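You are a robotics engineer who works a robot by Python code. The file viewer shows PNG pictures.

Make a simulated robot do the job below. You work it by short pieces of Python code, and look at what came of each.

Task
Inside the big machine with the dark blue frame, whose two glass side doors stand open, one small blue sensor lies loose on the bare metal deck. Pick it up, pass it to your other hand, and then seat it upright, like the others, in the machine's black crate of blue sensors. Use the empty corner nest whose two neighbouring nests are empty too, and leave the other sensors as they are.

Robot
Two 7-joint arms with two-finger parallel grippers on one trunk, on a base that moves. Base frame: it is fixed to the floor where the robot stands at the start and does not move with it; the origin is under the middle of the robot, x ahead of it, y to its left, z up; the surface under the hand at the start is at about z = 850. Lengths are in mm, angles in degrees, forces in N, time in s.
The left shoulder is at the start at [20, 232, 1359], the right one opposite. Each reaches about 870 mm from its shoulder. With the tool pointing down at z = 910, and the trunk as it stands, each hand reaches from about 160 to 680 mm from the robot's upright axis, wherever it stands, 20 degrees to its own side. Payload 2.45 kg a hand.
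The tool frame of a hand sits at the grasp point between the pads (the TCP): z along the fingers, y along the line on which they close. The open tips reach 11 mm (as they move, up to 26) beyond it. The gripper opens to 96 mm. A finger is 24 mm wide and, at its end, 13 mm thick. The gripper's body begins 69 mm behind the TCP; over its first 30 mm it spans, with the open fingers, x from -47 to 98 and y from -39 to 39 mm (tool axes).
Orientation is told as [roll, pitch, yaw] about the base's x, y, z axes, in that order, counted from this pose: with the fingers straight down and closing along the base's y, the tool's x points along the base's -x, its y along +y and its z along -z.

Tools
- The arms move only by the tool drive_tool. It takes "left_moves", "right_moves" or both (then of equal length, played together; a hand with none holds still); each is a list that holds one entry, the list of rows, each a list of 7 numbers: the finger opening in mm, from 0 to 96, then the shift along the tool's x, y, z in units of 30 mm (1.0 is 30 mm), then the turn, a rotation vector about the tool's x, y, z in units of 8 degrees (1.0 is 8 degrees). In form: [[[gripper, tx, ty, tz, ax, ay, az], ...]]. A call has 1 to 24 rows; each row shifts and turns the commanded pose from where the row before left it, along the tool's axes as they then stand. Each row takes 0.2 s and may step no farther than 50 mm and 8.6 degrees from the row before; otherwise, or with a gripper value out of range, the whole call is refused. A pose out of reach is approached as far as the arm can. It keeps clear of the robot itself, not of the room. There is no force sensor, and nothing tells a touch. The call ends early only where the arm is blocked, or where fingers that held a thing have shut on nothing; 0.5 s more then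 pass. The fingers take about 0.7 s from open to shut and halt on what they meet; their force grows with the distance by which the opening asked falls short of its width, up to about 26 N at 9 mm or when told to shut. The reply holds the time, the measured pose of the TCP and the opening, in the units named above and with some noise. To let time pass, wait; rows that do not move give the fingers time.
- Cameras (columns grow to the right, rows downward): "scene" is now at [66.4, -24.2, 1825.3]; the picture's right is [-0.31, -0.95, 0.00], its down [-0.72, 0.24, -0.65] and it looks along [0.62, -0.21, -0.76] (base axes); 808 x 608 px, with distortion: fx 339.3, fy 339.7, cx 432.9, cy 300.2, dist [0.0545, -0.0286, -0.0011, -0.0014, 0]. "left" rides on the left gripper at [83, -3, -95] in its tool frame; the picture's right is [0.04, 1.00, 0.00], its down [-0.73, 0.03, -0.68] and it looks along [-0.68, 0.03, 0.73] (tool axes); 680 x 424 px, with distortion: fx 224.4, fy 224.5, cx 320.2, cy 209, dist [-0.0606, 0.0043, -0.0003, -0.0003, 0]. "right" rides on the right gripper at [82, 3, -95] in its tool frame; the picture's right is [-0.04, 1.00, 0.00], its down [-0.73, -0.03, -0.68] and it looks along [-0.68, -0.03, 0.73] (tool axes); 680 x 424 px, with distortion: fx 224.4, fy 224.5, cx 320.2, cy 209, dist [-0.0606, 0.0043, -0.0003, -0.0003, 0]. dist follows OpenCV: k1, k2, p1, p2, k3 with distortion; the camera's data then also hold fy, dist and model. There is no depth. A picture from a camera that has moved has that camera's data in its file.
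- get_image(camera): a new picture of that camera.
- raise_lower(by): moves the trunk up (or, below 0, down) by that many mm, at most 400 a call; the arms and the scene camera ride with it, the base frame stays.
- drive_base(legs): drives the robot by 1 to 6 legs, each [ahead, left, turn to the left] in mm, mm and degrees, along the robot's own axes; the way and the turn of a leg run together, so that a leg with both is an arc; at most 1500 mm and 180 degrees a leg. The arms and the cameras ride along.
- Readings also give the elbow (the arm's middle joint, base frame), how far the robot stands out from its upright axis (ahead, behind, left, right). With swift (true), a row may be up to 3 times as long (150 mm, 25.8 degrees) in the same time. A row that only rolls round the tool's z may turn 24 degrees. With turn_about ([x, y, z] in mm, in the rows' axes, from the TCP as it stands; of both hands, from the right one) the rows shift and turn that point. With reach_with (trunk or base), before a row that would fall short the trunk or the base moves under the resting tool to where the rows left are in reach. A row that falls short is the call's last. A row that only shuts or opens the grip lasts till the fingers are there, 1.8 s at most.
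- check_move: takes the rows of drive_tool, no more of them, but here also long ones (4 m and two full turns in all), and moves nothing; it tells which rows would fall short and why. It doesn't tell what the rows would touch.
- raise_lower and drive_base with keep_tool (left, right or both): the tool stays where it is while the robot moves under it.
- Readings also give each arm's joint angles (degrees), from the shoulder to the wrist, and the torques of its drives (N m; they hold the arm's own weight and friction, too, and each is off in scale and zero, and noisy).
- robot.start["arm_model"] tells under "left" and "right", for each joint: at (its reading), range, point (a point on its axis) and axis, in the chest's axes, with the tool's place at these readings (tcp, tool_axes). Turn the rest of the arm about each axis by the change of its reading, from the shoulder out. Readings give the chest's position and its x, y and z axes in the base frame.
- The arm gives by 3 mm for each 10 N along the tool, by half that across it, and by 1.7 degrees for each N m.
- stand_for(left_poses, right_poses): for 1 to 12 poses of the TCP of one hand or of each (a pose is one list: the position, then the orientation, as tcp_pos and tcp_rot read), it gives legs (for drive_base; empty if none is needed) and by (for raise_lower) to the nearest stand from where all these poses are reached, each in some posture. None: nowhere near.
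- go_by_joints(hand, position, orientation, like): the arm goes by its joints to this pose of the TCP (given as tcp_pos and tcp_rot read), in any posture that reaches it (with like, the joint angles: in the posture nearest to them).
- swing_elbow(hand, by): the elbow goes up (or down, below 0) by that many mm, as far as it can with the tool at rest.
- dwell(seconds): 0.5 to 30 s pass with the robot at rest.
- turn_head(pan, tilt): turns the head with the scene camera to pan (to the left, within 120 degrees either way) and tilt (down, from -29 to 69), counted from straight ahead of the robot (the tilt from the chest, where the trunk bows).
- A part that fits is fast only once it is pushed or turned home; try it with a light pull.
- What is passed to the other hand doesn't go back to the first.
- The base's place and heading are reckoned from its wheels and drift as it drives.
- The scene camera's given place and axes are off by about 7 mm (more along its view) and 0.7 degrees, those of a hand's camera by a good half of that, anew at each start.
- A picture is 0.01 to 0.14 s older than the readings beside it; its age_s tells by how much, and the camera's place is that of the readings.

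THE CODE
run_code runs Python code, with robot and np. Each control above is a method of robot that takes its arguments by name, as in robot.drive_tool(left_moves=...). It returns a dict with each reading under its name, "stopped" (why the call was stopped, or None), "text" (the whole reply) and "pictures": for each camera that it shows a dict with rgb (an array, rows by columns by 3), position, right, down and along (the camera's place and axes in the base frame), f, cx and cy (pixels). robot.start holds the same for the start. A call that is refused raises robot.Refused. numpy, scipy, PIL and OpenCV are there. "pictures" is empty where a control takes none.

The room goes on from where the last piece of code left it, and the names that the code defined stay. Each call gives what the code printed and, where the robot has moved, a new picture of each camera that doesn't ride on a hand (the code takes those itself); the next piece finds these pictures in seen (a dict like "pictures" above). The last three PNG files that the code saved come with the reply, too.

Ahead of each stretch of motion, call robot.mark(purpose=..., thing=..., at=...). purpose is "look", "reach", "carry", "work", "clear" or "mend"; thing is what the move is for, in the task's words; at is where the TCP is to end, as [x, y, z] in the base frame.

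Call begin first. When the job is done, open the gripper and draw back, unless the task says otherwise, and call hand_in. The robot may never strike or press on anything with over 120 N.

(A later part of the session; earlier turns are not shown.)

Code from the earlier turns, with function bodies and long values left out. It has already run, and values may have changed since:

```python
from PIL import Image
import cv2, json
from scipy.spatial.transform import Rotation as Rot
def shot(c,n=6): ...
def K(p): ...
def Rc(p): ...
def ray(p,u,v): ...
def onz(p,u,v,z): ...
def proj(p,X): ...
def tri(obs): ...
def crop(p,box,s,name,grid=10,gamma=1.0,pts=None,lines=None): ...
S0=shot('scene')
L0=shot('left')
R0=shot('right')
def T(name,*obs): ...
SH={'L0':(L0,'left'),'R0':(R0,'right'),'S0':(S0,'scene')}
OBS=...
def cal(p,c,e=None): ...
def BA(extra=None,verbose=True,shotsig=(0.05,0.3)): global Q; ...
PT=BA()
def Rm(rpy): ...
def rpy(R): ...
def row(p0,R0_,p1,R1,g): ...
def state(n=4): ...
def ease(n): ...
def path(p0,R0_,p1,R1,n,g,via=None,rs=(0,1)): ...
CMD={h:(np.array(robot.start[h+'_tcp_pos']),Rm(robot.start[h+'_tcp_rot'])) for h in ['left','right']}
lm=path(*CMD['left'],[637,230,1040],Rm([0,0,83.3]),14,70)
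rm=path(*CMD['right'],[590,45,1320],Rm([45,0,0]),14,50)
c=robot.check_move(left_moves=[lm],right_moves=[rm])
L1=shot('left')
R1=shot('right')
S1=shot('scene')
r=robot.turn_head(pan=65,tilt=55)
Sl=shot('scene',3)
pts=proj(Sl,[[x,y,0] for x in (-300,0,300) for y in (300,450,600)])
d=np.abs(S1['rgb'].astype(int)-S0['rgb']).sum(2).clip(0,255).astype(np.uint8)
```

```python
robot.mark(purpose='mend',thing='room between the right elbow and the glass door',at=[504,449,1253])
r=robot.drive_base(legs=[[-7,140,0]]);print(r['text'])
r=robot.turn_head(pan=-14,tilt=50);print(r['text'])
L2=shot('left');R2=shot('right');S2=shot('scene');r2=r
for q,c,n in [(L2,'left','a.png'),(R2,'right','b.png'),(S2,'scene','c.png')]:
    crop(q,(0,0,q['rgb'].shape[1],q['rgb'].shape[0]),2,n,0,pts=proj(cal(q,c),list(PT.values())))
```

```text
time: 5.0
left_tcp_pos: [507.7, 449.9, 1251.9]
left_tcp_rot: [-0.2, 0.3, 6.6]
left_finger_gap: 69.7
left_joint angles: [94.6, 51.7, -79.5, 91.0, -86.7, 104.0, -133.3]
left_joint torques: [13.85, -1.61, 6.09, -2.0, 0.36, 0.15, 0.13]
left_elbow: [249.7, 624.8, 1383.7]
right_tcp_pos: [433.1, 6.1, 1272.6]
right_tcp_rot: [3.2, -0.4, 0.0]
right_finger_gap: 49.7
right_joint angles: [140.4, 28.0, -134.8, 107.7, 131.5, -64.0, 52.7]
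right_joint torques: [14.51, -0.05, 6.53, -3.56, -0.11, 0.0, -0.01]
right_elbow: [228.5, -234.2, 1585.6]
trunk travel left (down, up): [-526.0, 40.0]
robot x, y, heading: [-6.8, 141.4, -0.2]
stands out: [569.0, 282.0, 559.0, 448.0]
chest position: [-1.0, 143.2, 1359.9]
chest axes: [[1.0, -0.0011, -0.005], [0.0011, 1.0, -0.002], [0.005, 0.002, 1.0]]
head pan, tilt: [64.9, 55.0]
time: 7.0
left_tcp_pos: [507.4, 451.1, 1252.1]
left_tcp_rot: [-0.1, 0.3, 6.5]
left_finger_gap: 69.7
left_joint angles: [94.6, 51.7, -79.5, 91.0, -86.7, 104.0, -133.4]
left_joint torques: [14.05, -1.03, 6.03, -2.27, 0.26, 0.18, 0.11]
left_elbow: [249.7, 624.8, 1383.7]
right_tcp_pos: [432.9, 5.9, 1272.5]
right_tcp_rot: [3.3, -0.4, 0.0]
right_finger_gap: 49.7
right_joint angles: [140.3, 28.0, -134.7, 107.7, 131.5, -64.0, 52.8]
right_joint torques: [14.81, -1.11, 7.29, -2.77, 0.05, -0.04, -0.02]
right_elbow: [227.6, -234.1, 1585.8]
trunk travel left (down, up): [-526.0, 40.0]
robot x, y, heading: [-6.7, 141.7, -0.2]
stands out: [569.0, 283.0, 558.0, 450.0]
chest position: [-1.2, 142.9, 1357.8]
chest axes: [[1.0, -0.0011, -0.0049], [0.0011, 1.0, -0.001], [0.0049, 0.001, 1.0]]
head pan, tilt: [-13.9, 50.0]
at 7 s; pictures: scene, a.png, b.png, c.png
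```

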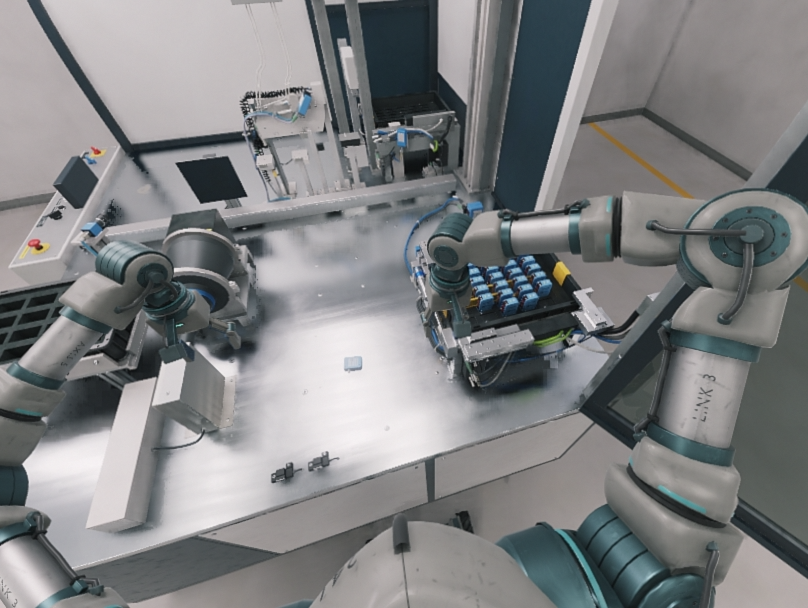

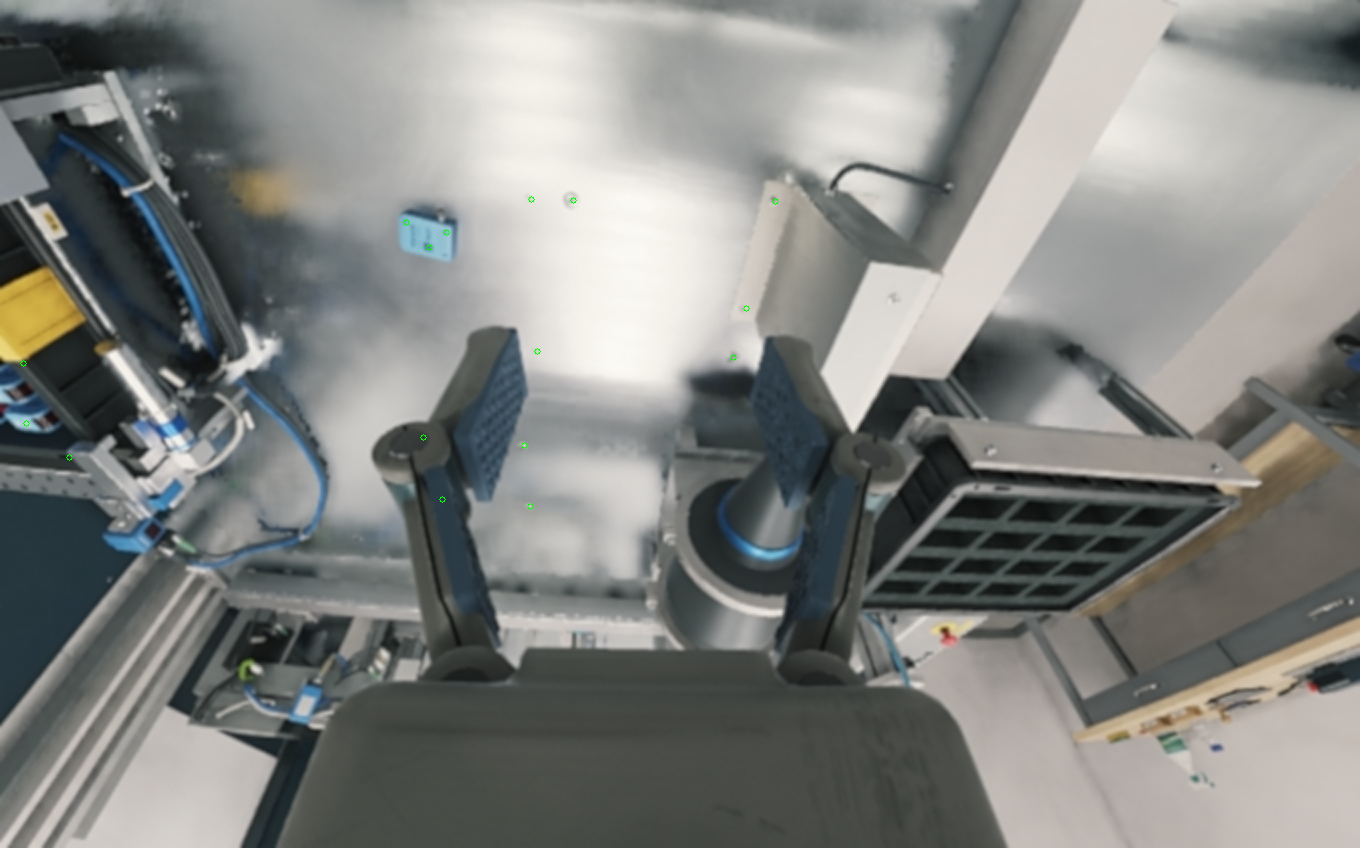

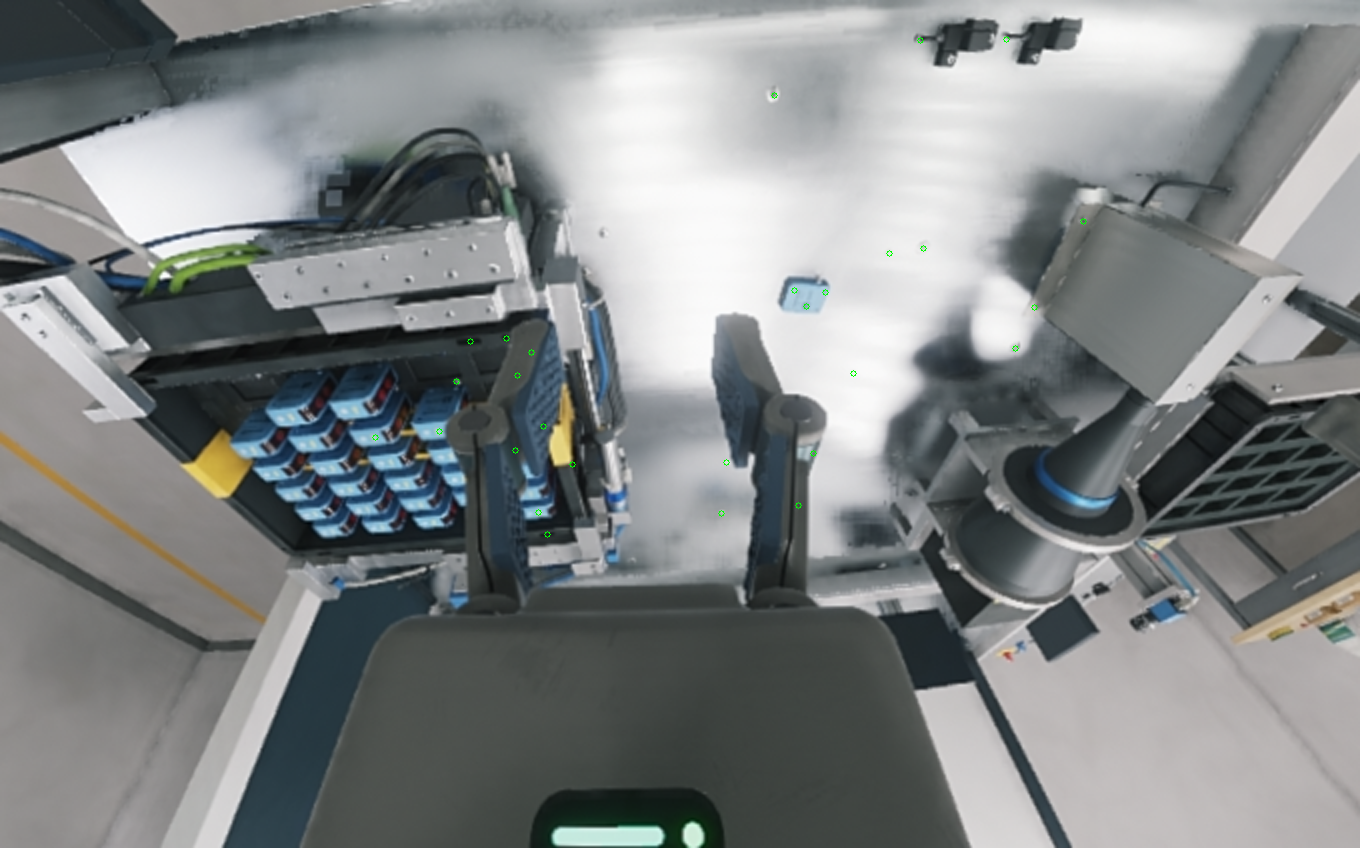

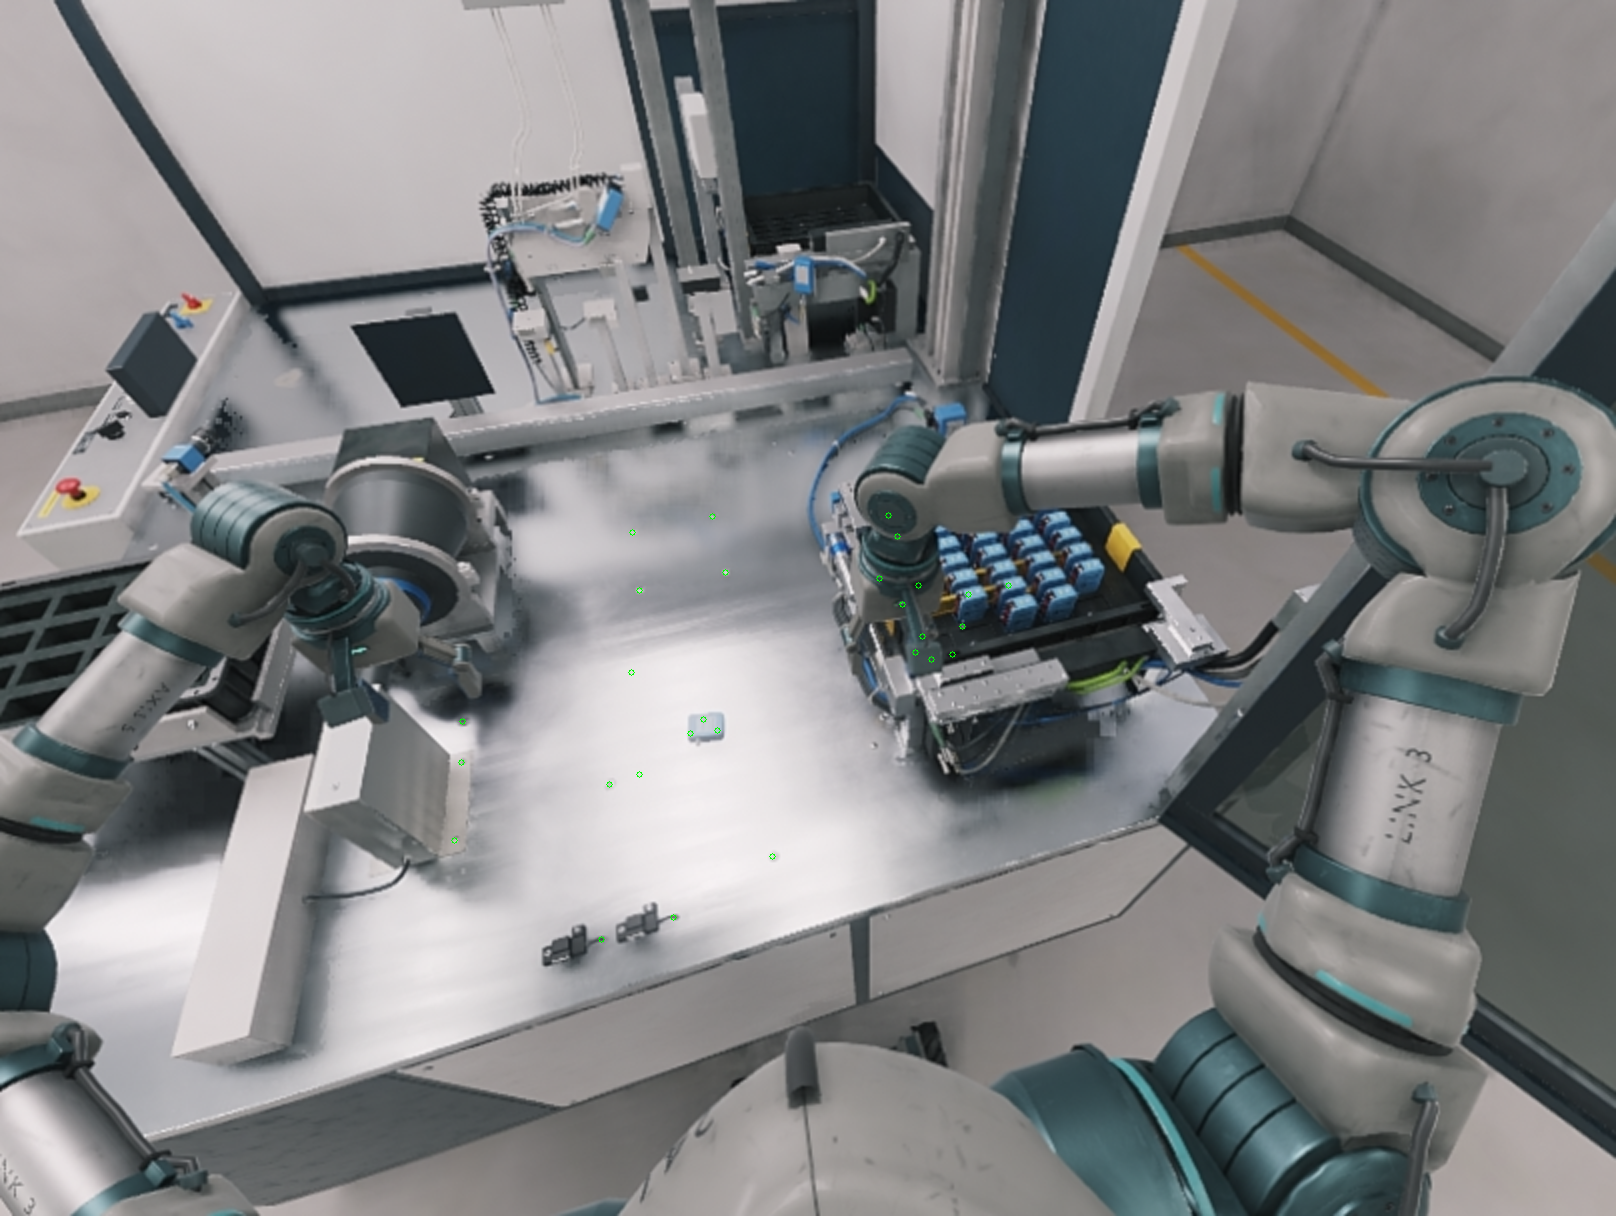

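```python
def sync(r):
    for h in ['left','right']: CMD[h]=(np.array(r[h+'_tcp_pos']),Rm(r[h+'_tcp_rot']))
sync(r)
lm=path(*CMD['left'],[637,230,1045],Rm([0,0,83.3]),15,70)
rm=path(*CMD['right'],[575,85,1325],Rm([45,0,0]),15,50,rs=(0.2,1))
c=robot.check_move(left_moves=[lm],right_moves=[rm]);print(c['text'])
print(robot.check_move(left_moves=[lm+[[70,0,0,177/30,0,0,0]]])['text'])
# worst-case elbow clearance to the door post over all swivel angles
def worst(p,R,sh):
    w=p-207*R[:,2]; d=np.linalg.norm(w-sh); a=(344.5**2-318**2+d*d)/(2*d); rad=np.sqrt(344.5**2-a*a); n=(w-sh)/d
    e1=np.cross(n,[0,0,1]);e1/=np.linalg.norm(e1);e2=np.cross(e1,n); t=np.linspace(0,2*np.pi,72)
    E=sh+a*n+rad*(np.outer(np.cos(t),e1)+np.outer(np.sin(t),e2))
    door=np.array([345,-385])+np.outer(np.linspace(0,600,60),[-.78,-.62])
    return np.linalg.norm(E[:,None,:2]-door[None],axis=2).min()
def play(p,R,rows):
    out=[]
    for w in rows:
        p=p+R@np.array(w[1:4])*30; R=R@Rot.from_rotvec(np.array(w[4:])*8,degrees=True).as_matrix(); out.append((p,R))
    return out
cl=[round(worst(p,R,np.array([14,-91,1359.]))) for p,R in play(*CMD['right'],rm)];print(cl)
if 'short' not in c['text'] and min(cl)>95:
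    robot.mark(purpose='reach',thing='loose blue sensor',at=[637,230,960])
    r=robot.drive_tool(left_moves=[lm],right_moves=[rm]);print(r['text'])
    L3=shot('left');R3=shot('right');S3=shot('scene');r3=r
    crop(L3,(0,0,680,424),2,'a.png',0);crop(R3,(0,0,680,424),2,'b.png',0)
```

```text
every row is in reach
left hand would fall short: row 16 (row 16: the arm is stretched; short by 100.0 mm and 0.0 degrees; the last pose is in reach with the trunk moved by -100.0 mm; with reach_with the robot looks for a place from which the rows are in reach)
[115, 119, 124, 130, 129, 129, 129, 130, 132, 133, 136, 139, 142, 144, 146]
time: 11.1
left_tcp_pos: [635.3, 228.1, 1045.7]
left_tcp_rot: [-0.3, -0.2, 83.4]
left_finger_gap: 69.7
left_joint angles: [79.4, 6.4, -86.3, 40.5, -99.2, 83.2, -62.2]
left_joint torques: [18.71, -0.91, 3.51, -1.02, 0.31, 0.17, 0.08]
left_elbow: [352.5, 378.7, 1297.5]
right_tcp_pos: [573.5, 82.0, 1325.6]
right_tcp_rot: [44.9, 0.2, 0.0]
right_finger_gap: 49.7
right_joint angles: [108.3, 31.4, -101.2, 73.2, 141.4, -64.9, 33.3]
right_joint torques: [20.92, -0.87, 9.84, -1.2, 0.58, 0.4, 0.08]
right_elbow: [306.0, -247.4, 1451.7]
left joints allow a turn about the tool's z of: [100.0, -240.0]
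right joints allow a turn about the tool's z of: [150.0, -210.0]
trunk travel left (down, up): [-526.0, 40.0]
robot x, y, heading: [-6.7, 141.7, -0.2]
stands out: [699.0, 280.0, 310.0, 462.0]
chest position: [-0.4, 139.6, 1358.0]
chest axes: [[1.0, -0.0012, -0.0058], [0.0012, 1.0, 0.0007], [0.0058, -0.0007, 1.0]]
head pan, tilt: [-13.9, 50.0]
at 11 s; pictures: scene, a.png, b.png
```

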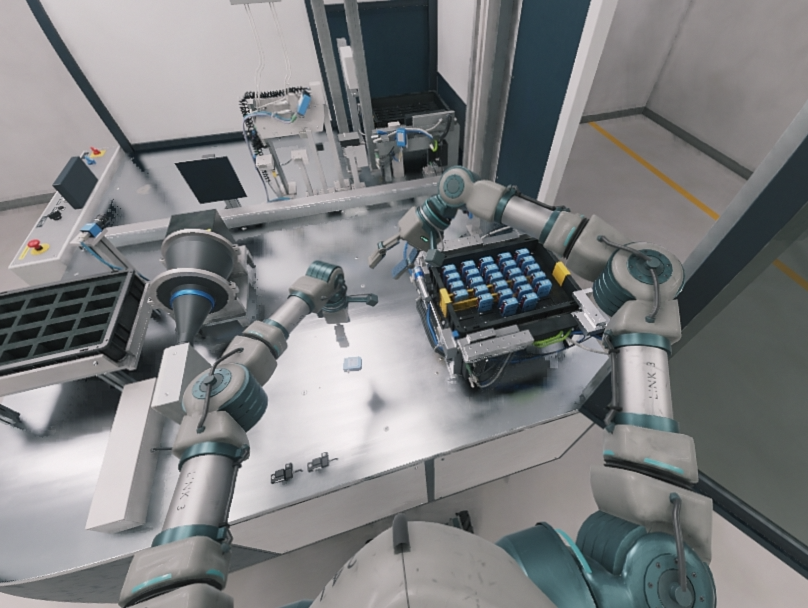

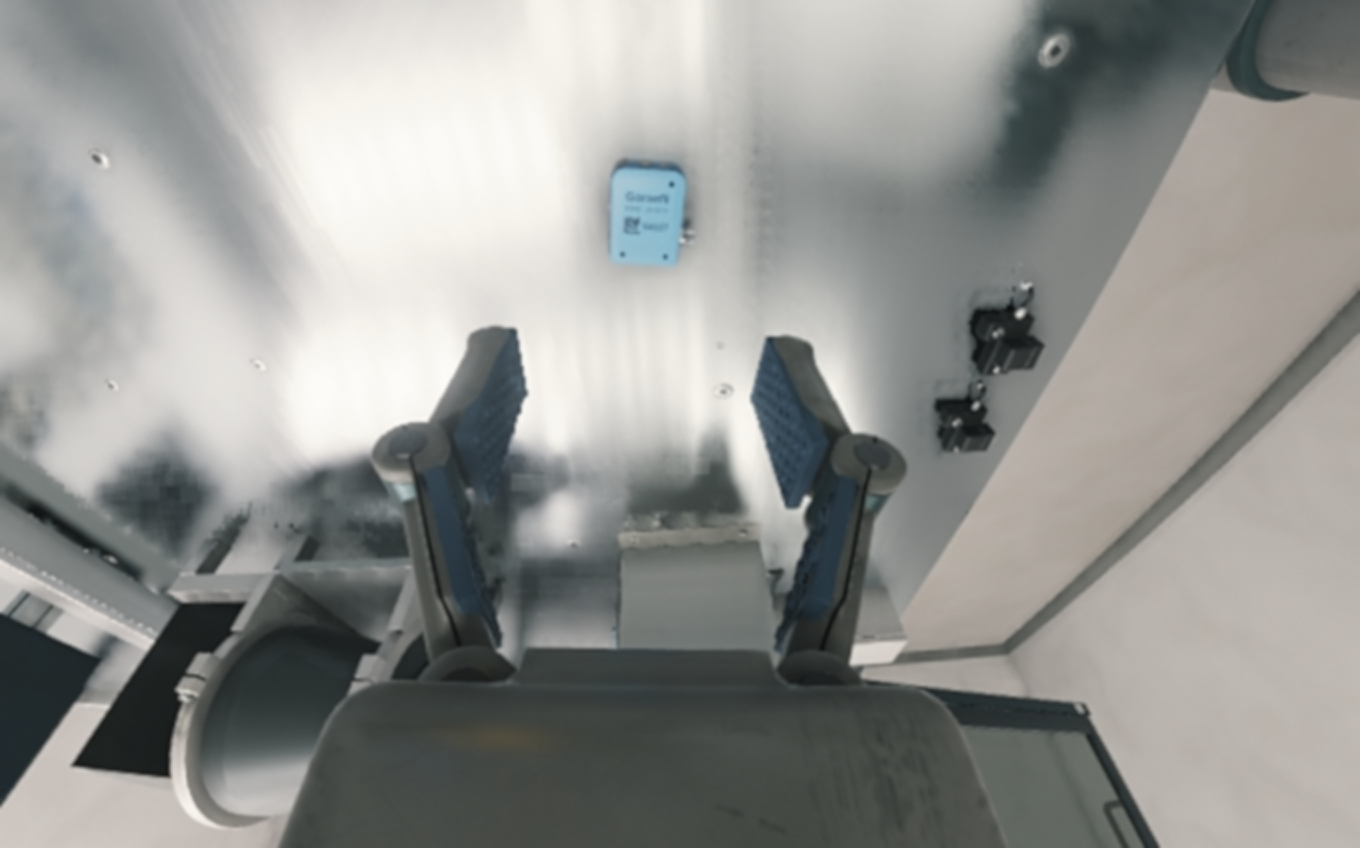

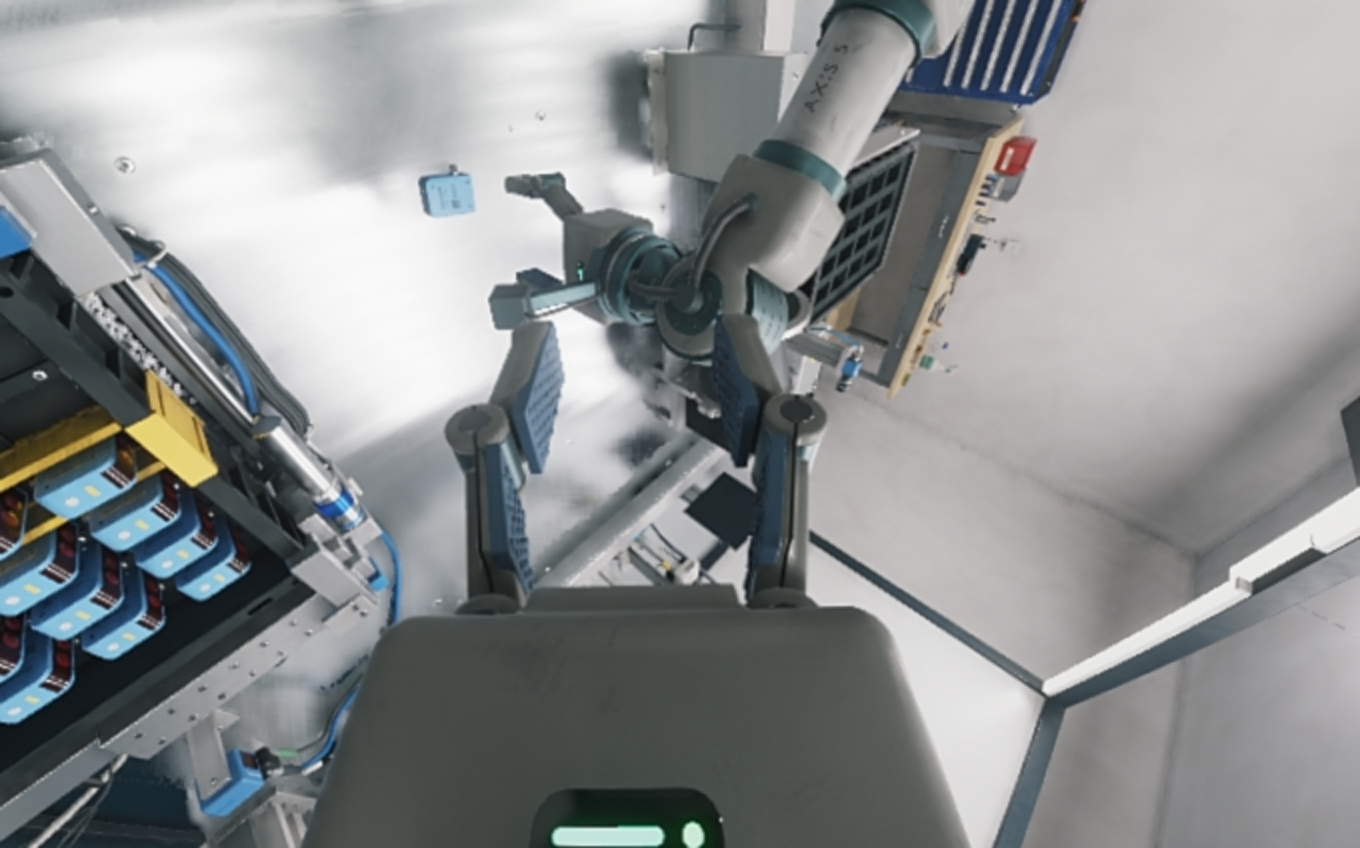

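```python
robot.mark(purpose='reach',thing='loose blue sensor',at=[637,230,908])
r=robot.raise_lower(by=-138);print(r['text'])
L4=shot('left');R4=shot('right');S4=shot('scene');r4=r
crop(L4,(220,90,430,260),6,'a.png',10);crop(R4,(0,0,680,424),2,'b.png',0,0.8);crop(S4,(410,230,640,400),6,'c.png',10,0.6)
```

```text
time: 13.6
left_tcp_pos: [634.7, 228.3, 910.5]
left_tcp_rot: [-0.3, -0.2, 83.4]
left_finger_gap: 69.7
left_joint angles: [81.8, 7.7, -89.5, 43.4, -96.3, 82.2, -60.6]
left_joint torques: [18.15, -0.79, 3.68, -1.44, 0.25, 0.06, 0.06]
left_elbow: [359.4, 389.4, 1164.6]
right_tcp_pos: [573.6, 84.3, 1188.3]
right_tcp_rot: [44.9, 0.1, -0.1]
right_finger_gap: 49.7
right_joint angles: [82.8, 26.3, -52.8, 74.5, 104.0, -86.8, 48.5]
right_joint torques: [19.88, 0.35, 9.1, 3.17, 0.47, 0.72, -0.02]
right_elbow: [335.1, -223.1, 1189.5]
trunk travel left (down, up): [-388.0, 178.0]
robot x, y, heading: [-6.7, 141.7, -0.2]
stands out: [699.0, 280.0, 316.0, 446.0]
chest position: [4.7, 139.0, 1221.0]
chest axes: [[0.9996, -0.0011, -0.0276], [0.0012, 1.0, 0.0006], [0.0276, -0.0007, 0.9996]]
head pan, tilt: [-13.9, 50.0]
at 14 s; pictures: scene, a.png, b.png, c.png
```

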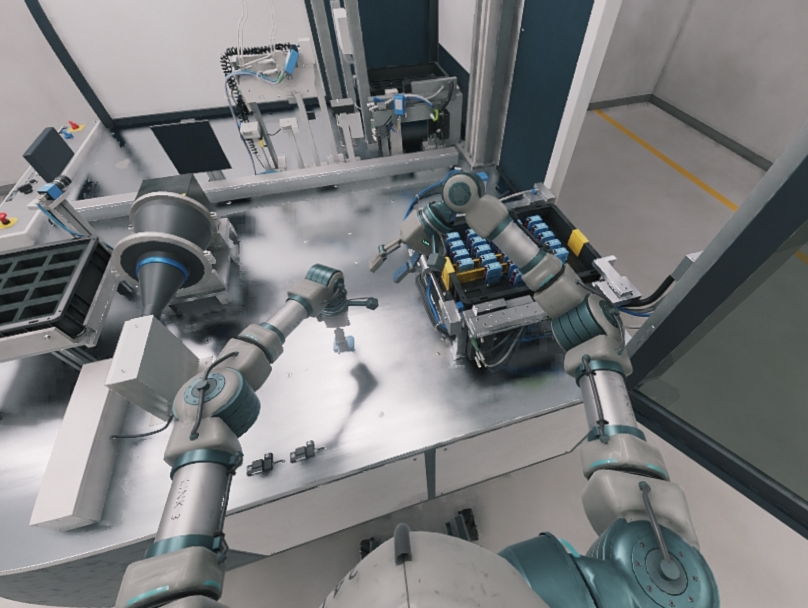

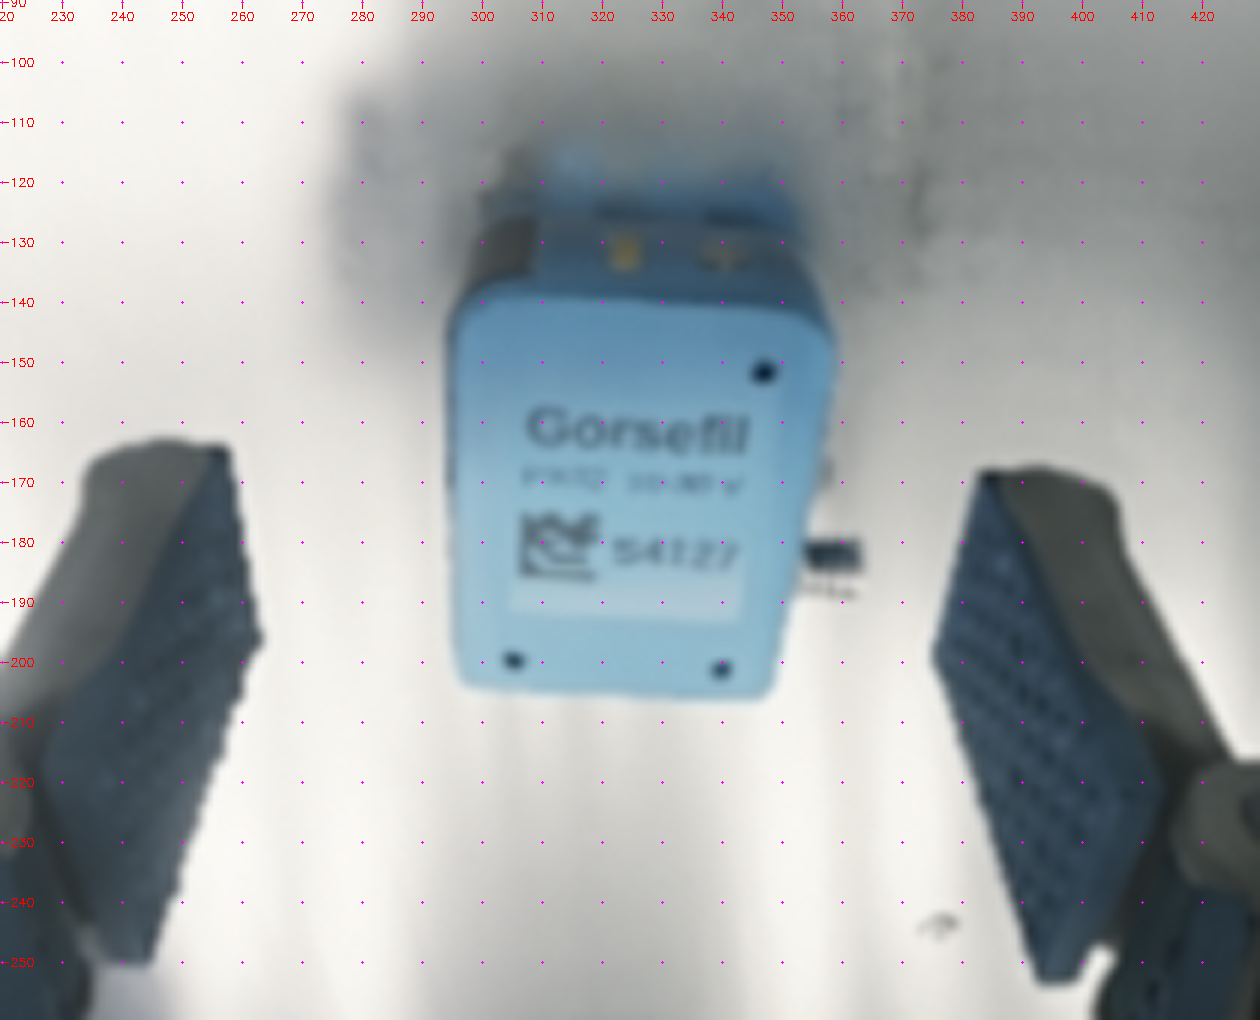

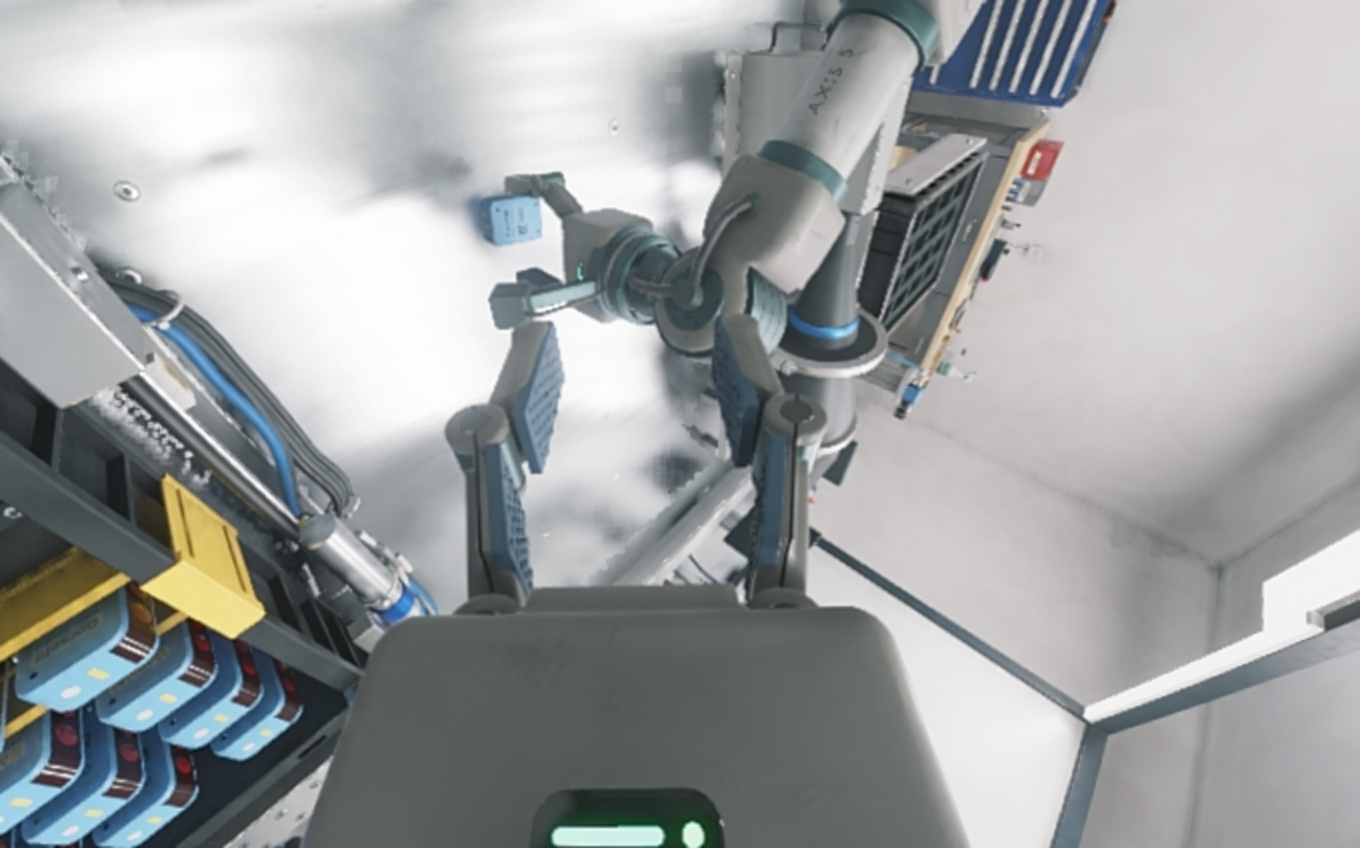

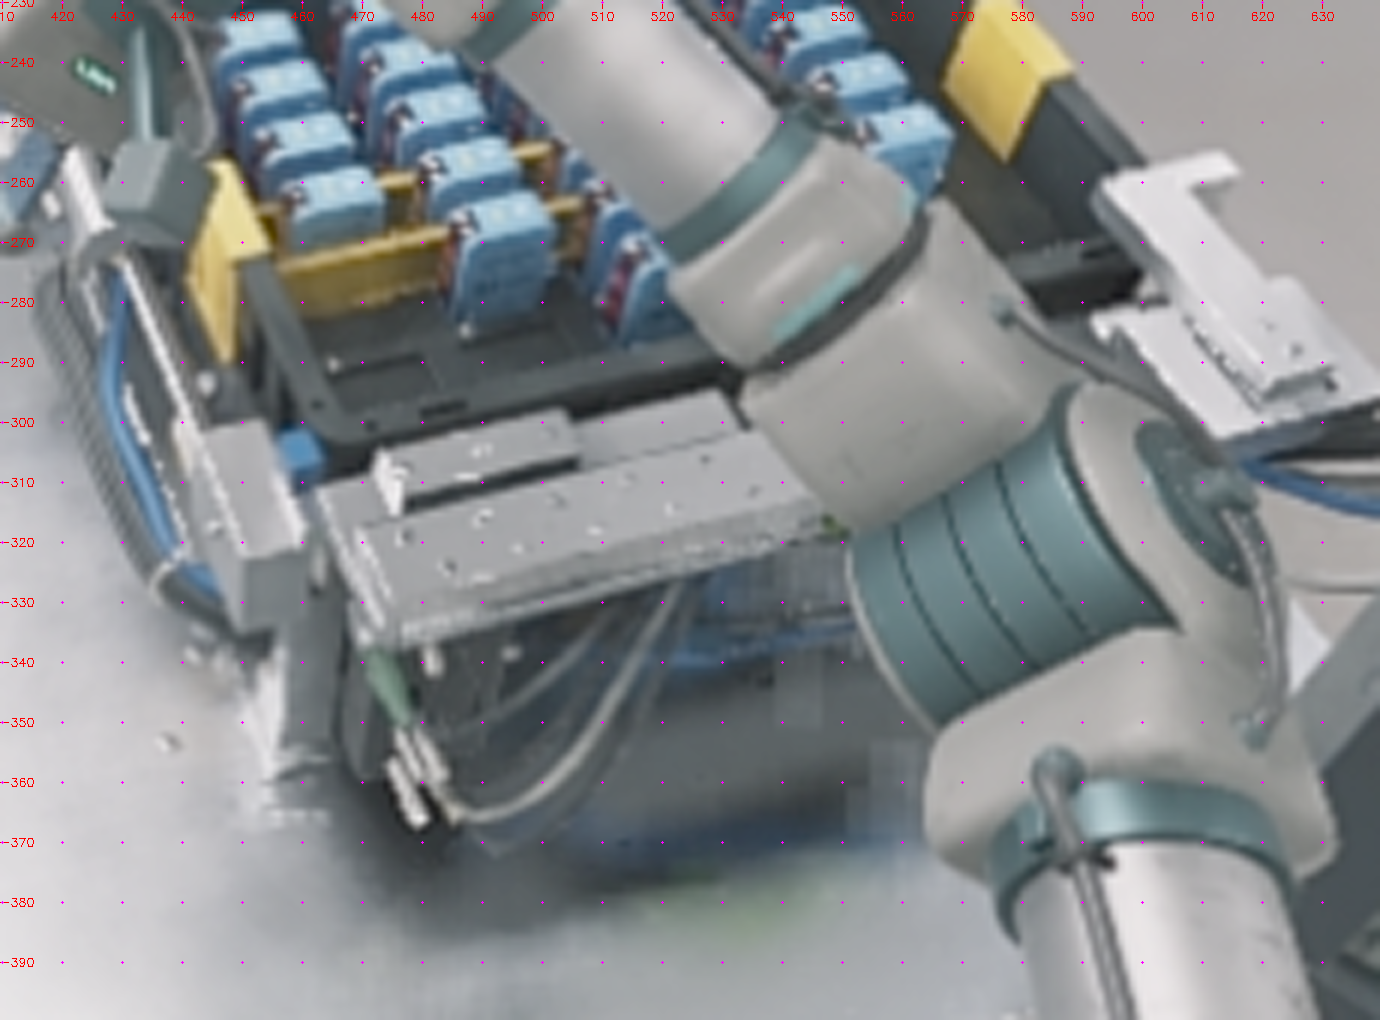

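```python
SH.update({'L3':(L3,'left'),'L4':(L4,'left'),'R3':(R3,'right'),'R4':(R4,'right'),'S3':(S3,'scene'),'S4':(S4,'scene'),'R2':(R2,'right'),'L2':(L2,'left')})
def blob(p,u,v,rad=3,sign=-1,it=4):
    g=p['rgb'].astype(float).mean(2)*sign
    g=cv2.GaussianBlur(g,(0,0),rad/3.)-cv2.GaussianBlur(g,(0,0),rad*0.8)
    x0,y0=int(round(u))-rad,int(round(v))-rad
    w=g[y0:y0+2*rad+1,x0:x0+2*rad+1]; j,i=np.unravel_index(w.argmax(),w.shape); x,y=x0+i,y0+j
    dx=(g[y,x-1]-g[y,x+1])/(2*(g[y,x-1]-2*g[y,x]+g[y,x+1])); dy=(g[y-1,x]-g[y+1,x])/(2*(g[y-1,x]-2*g[y,x]+g[y+1,x]))
    return (round(float(x+dx),2),round(float(y+dy),2))
OBS['hole3']={'R0':(478.2,160.9)}
for s,pts,rad in [('L4',[(347,151.5),(339.8,201.2),(305.2,199.6)],4),('L3',[(335.7,92),(332.5,128.2),(311,127)],3)]:
    for n,uv in zip(['hole1','hole2','hole3'],pts):
        OBS[n][s]=blob(SH[s][0],*uv,rad); print(n,s,OBS[n][s])
for n in ['hole1','hole2','hole3']: print(n,tri([(cal(*SH[s]),*OBS[n][s]) for s in ['L3','L4']]))
PT['hole3']=tri([(cal(*SH[s]),*OBS['hole3'][s]) for s in ['L3','L4']])[0]
def sheet(items,name,h=8,s=10,cols=9):
    tiles=[]
    for sn,n in items:
        q=cal(*SH[sn]); u,v=proj(q,PT[n])[0]; H,W=q['rgb'].shape[:2]
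        if not(h<u<W-h-1 and h<v<H-h-1) or (PT[n]-q['position'])@q['along']<0: continue
        x,y=int(round(u)),int(round(v)); a=q['rgb'][y-h:y+h+1,x-h:x+h+1].astype(float); a=(a-a.min())/(np.ptp(a)+1)*255
        a=cv2.resize(a.astype(np.uint8),None,fx=s,fy=s,interpolation=cv2.INTER_CUBIC)
        c=h*s+s//2; cv2.drawMarker(a,(c,c),(255,0,0),cv2.MARKER_CROSS,8,1)
        cv2.putText(a,f'{sn} {n}',(2,12),0,.45,(255,0,255),1);cv2.putText(a,f'{x},{y}',(2,a.shape[0]-4),0,.45,(255,0,255),1);tiles.append(a)
    while len(tiles)%cols: tiles.append(tiles[0]*0)
    Image.fromarray(np.vstack([np.hstack(tiles[i:i+cols]) for i in range(0,len(tiles),cols)])).save(name)
sheet([(s,n) for s in ['L2','L3','L4'] for n in ['qr','d_1','d_2','d_3','d_4','d_5','d_7','d_8','d_9']],'a.png',cols=7)
sheet([(s,n) for s in ['R2','R3','R4'] for n in ['qr','hole1','hole2','hole3','d_1','d_2','d_4','d_5','d_8','pinA','pinB','rimslot','rimhole1','rimslotfar','c1r3','c1r6','c2r2']],'b.png',cols=8)
sheet([(s,n) for s in ['S3','S4'] for n in ['qr','d_1','d_2','d_4','d_5','d_6','d_7','pinA','pinB','rimslot','rimhole1','rimhole2','rimslotfar','c1r3','c2r2']],'c.png',cols=8)
```

```text
hole1 L4 (346.87, 151.6)
hole2 L4 (339.8, 201.35)
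hole3 L4 (305.19, 199.77)
hole1 L3 (335.33, 91.77)
hole2 L3 (332.17, 127.95)
hole3 L3 (310.83, 126.72)
hole1 (array([617.4, 222.2, 866. ]), [array([ 0.2, -0. ]), array([-0.3,  0.1])])
hole2 (array([622.9, 263.3, 868.1]), [array([ 0.1, -0. ]), array([-0.2,  0. ])])
hole3 (array([649.3, 259.7, 868.1]), [array([-0., -0.]), array([0.1, 0. ])])
at 14 s; pictures: a.png, b.png, c.png
```

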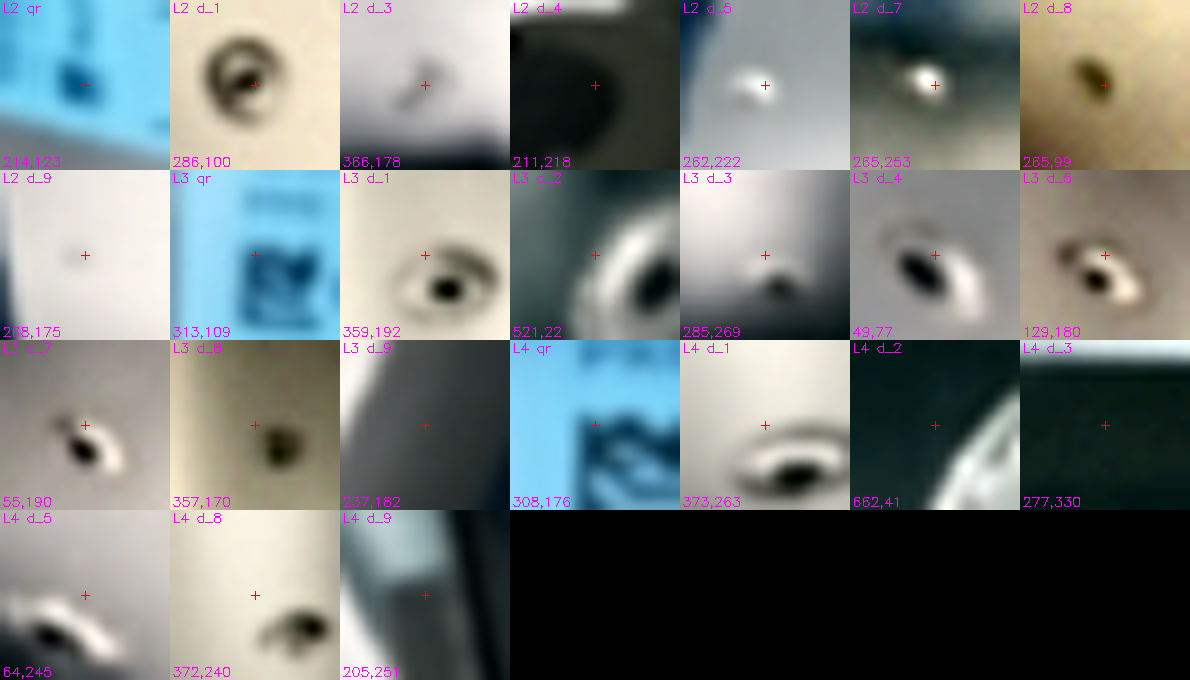

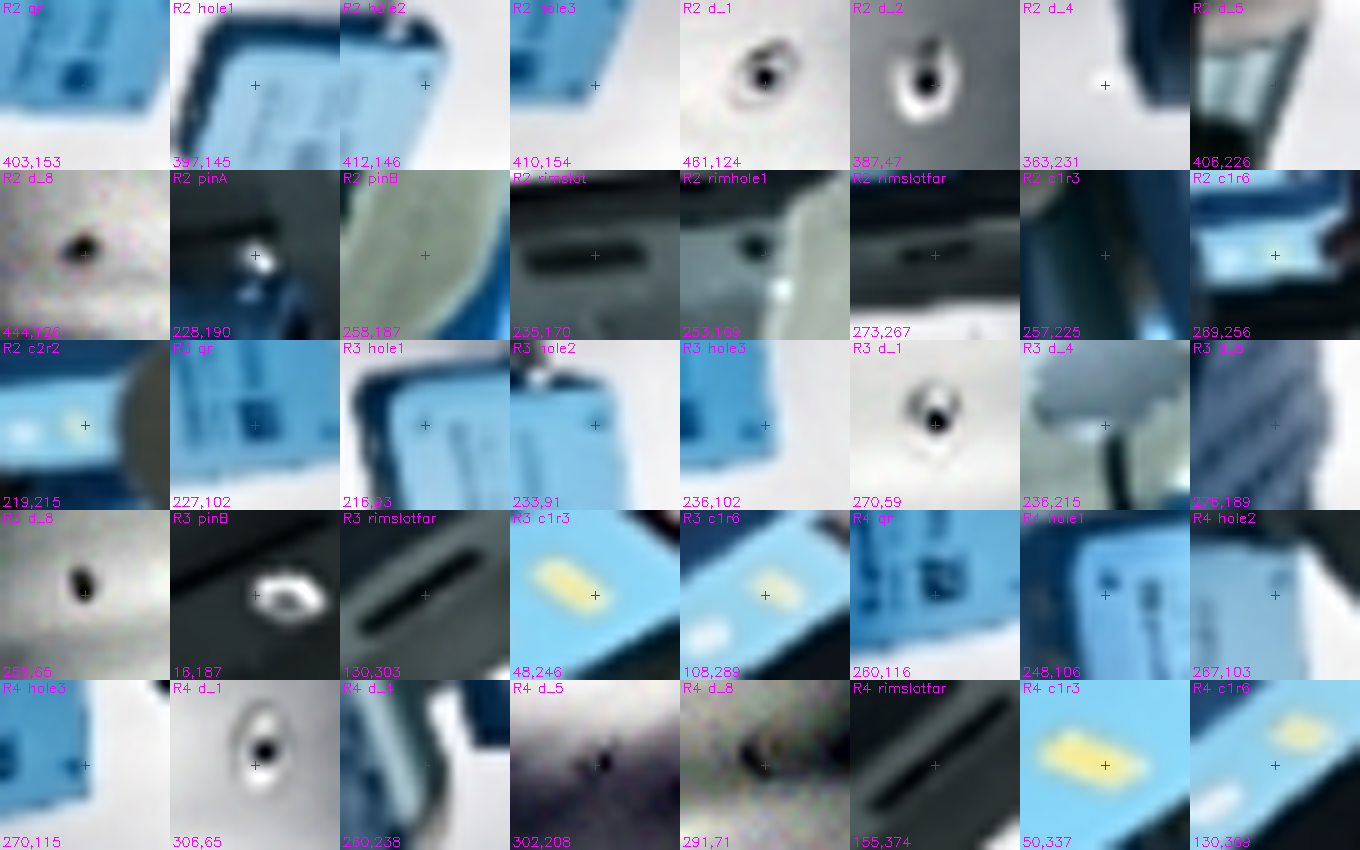

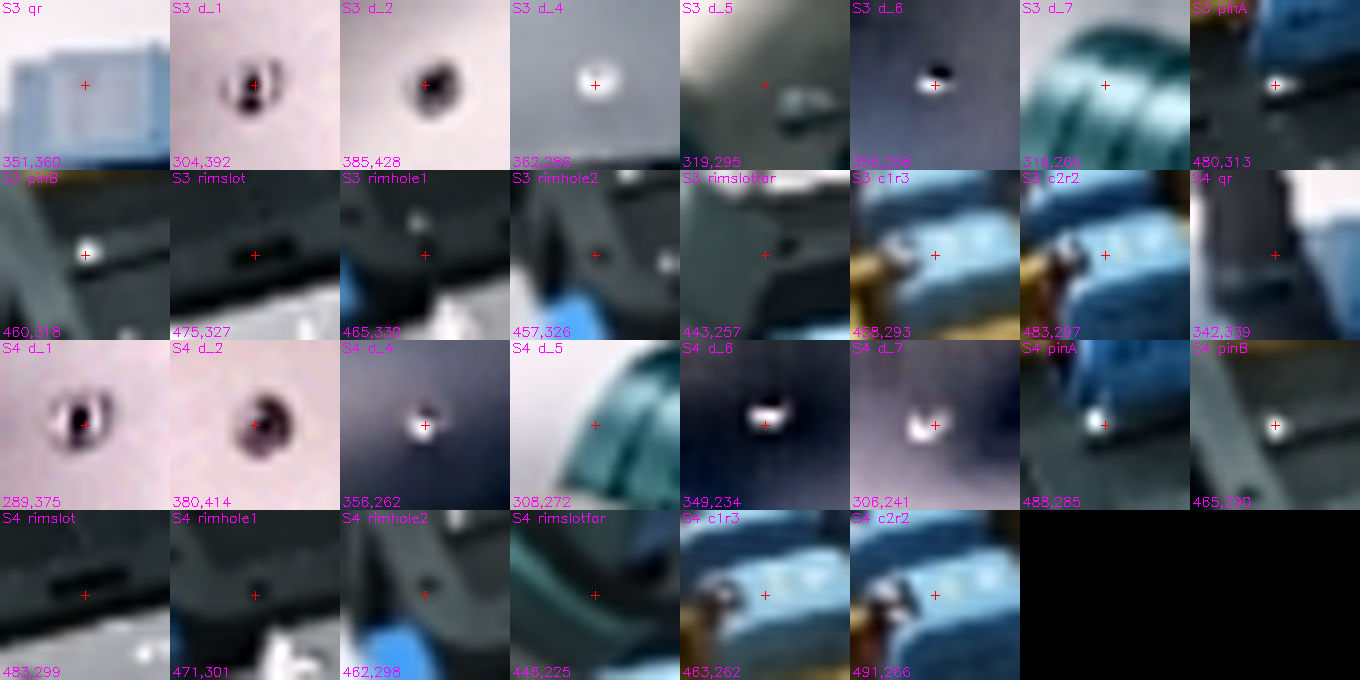

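```python
def add(s,**k):
    for n,uv in k.items(): OBS.setdefault(n,{})[s]=uv
add('L2',qr=(213.3,123),d_1=(285.1,99.5),d_8=(264.8,98.5),d_5=(261.2,222.2),d_7=(264.2,252.7))
add('L3',qr=(315.4,112.2),d_1=(361.2,195.3),d_2=(527.1,24.8),d_3=(286.4,272),d_4=(48.8,78.6),d_5=(128.4,181.8),d_7=(55.3,192.2),d_8=(359.6,172.1))
add('L4',qr=(312.7,181),d_1=(376.2,267.2),d_8=(376.6,243.6))
add('R2',qr=(402.4,152.2),d_1=(461,123.1),d_2=(386.2,46.6),d_8=(443.7,125.3),pinA=(228.3,190.3),rimslot=(234.1,170.3),rimhole1=(252,168.2),rimslotfar=(273,266.6),c1r6=(269,255.5),c2r2=(218.2,215))
add('R3',qr=(227.2,101.5),hole3=(234.5,102.7),d_1=(270,58),d_8=(254.8,63.9),pinB=(19.2,187.4),rimslotfar=(129.5,302.8),c1r3=(45.5,245),c1r6=(109,288.4))
add('R4',qr=(260.8,114.6),hole1=(248.4,104.6),hole2=(267.4,101.3),hole3=(268.8,115.1),d_1=(306.8,63.4),d_8=(290.3,70.1),rimslotfar=(155.6,373),c1r3=(48.7,336.3),c1r6=(132.5,365.8))
add('S3',d_1=(303.7,392.2),d_2=(386,428.2),d_4=(362.2,285.6),d_6=(356,257.6),pinA=(480,313),pinB=(460.2,317.6),rimslot=(475.8,326.7),rimhole2=(457.3,325.9))
add('S4',d_1=(288.5,374.7),d_2=(381,414.1),d_4=(356,261.8),d_6=(349.2,233),d_7=(305.2,241),pinA=(487.2,284.6),pinB=(465,290.2),rimslot=(483.5,297.8),rimhole1=(471.3,300.5),rimhole2=(462.4,297),c1r3=(464.5,260.2),c2r2=(492.2,264))
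PT=BA()
crop(L0,(180,160,460,280),5,'a.png',10);crop(R0,(180,150,460,270),5,'b.png',10,0.7);crop(R4,(210,145,430,265),6,'c.png',10,0.7)
```

```text
cost 61.275785094729734 373 deck 851.2384169322767 1.4216634278932803
{'left': [0.04, 0.02, 0.14, -0.93, -0.44, 4.48], 'right': [-0.36, 0.47, 0.02, 1.74, 3.68, -5.77], 'scene': [-0.39, -0.06, 0.12, 1.0, 4.95, 6.97]}
qr [642.2 238.8 874.4] [0.6 0.7 1.5] 0.4
hole1 [618.6 218.8 873.1] [0.6 0.7 1.6] 0.3
hole2 [623.7 259.8 873. ] [0.6 0.8 1.5] 0.4
d_1 [580.3 386.5 851.5] [0.6 0.7 1.4] 0.5
d_2 [414.5 167.  851.6] [0.8 0.7 1.5] 0.6
d_3 [745.8 607.7 851.6] [1.  1.3 1.6] 0.4
d_4 [965.6 170.5 851.1] [1.4 0.8 1.6] 0.6
d_5 [958.6 329.1 851. ] [1.3 0.9 1.5] 0.5
d_6 [1124.5  177.8  851.2] [2.  1.1 1.6] 0.2
d_7 [1117.5  336.6  851.2] [1.7 1.1 1.5] 0.4
d_8 [584.8 342.1 850.7] [0.6 0.7 1.4] 0.9
d_9 [776.4 349.9 851.2] [1.2 1.  1.6] 0.3
fl [547.4 593.2 853.9] [1.1 1.8 2.5] 0.5
fl2 [671.7 598.4 853.5] [ 6.9  7.6 12.7] 0.1
rimhole1 [ 544.1  -90.9 1061. ] [1.  0.9 1.4] 0.4
rimhole2 [ 559.8  -73.8 1061.1] [1.  0.8 1.4] 0.3
rimslot [ 545.4 -121.1 1060.7] [1.  0.9 1.4] 0.3
rimslotfar [ 830.7 -108.4 1060.8] [1.6 0.9 1.6] 1.0
y1 [ 646.   -79.8 1060.2] [1.1 0.9 1.5] 0.9
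y2 [ 700.4  -59.1 1063. ] [1.2 0.9 1.5] 0.2
c1r3 [ 671.6 -113.1 1064.1] [1.2 0.9 1.6] 0.9
c2r2 [ 638.5 -177.5 1065.2] [1.3 1.1 1.5] 1.1
c3r2 [ 639.4 -239.3 1066.3] [1.4 1.3 1.6] 0.0
c1r6 [ 775.3 -106.9 1067.3] [1.7 0.9 1.7] 0.9
pinB [ 616.1 -102.2 1015.8] [1.2 0.9 2. ] 0.4
pinA [ 619.1 -163.8 1015.6] [2.2 1.2 2.8] 0.3
sw1 [369.6 305.2 850.5] [1.  1.7 2.5] 0.3
sw2 [366.1 395.5 850.1] [1.  1.7 2.4] 0.1
hole3 [649.6 256.7 872.7] [0.7 1.  1.8] 0.4
at 14 s; pictures: a.png, b.png, c.png
```

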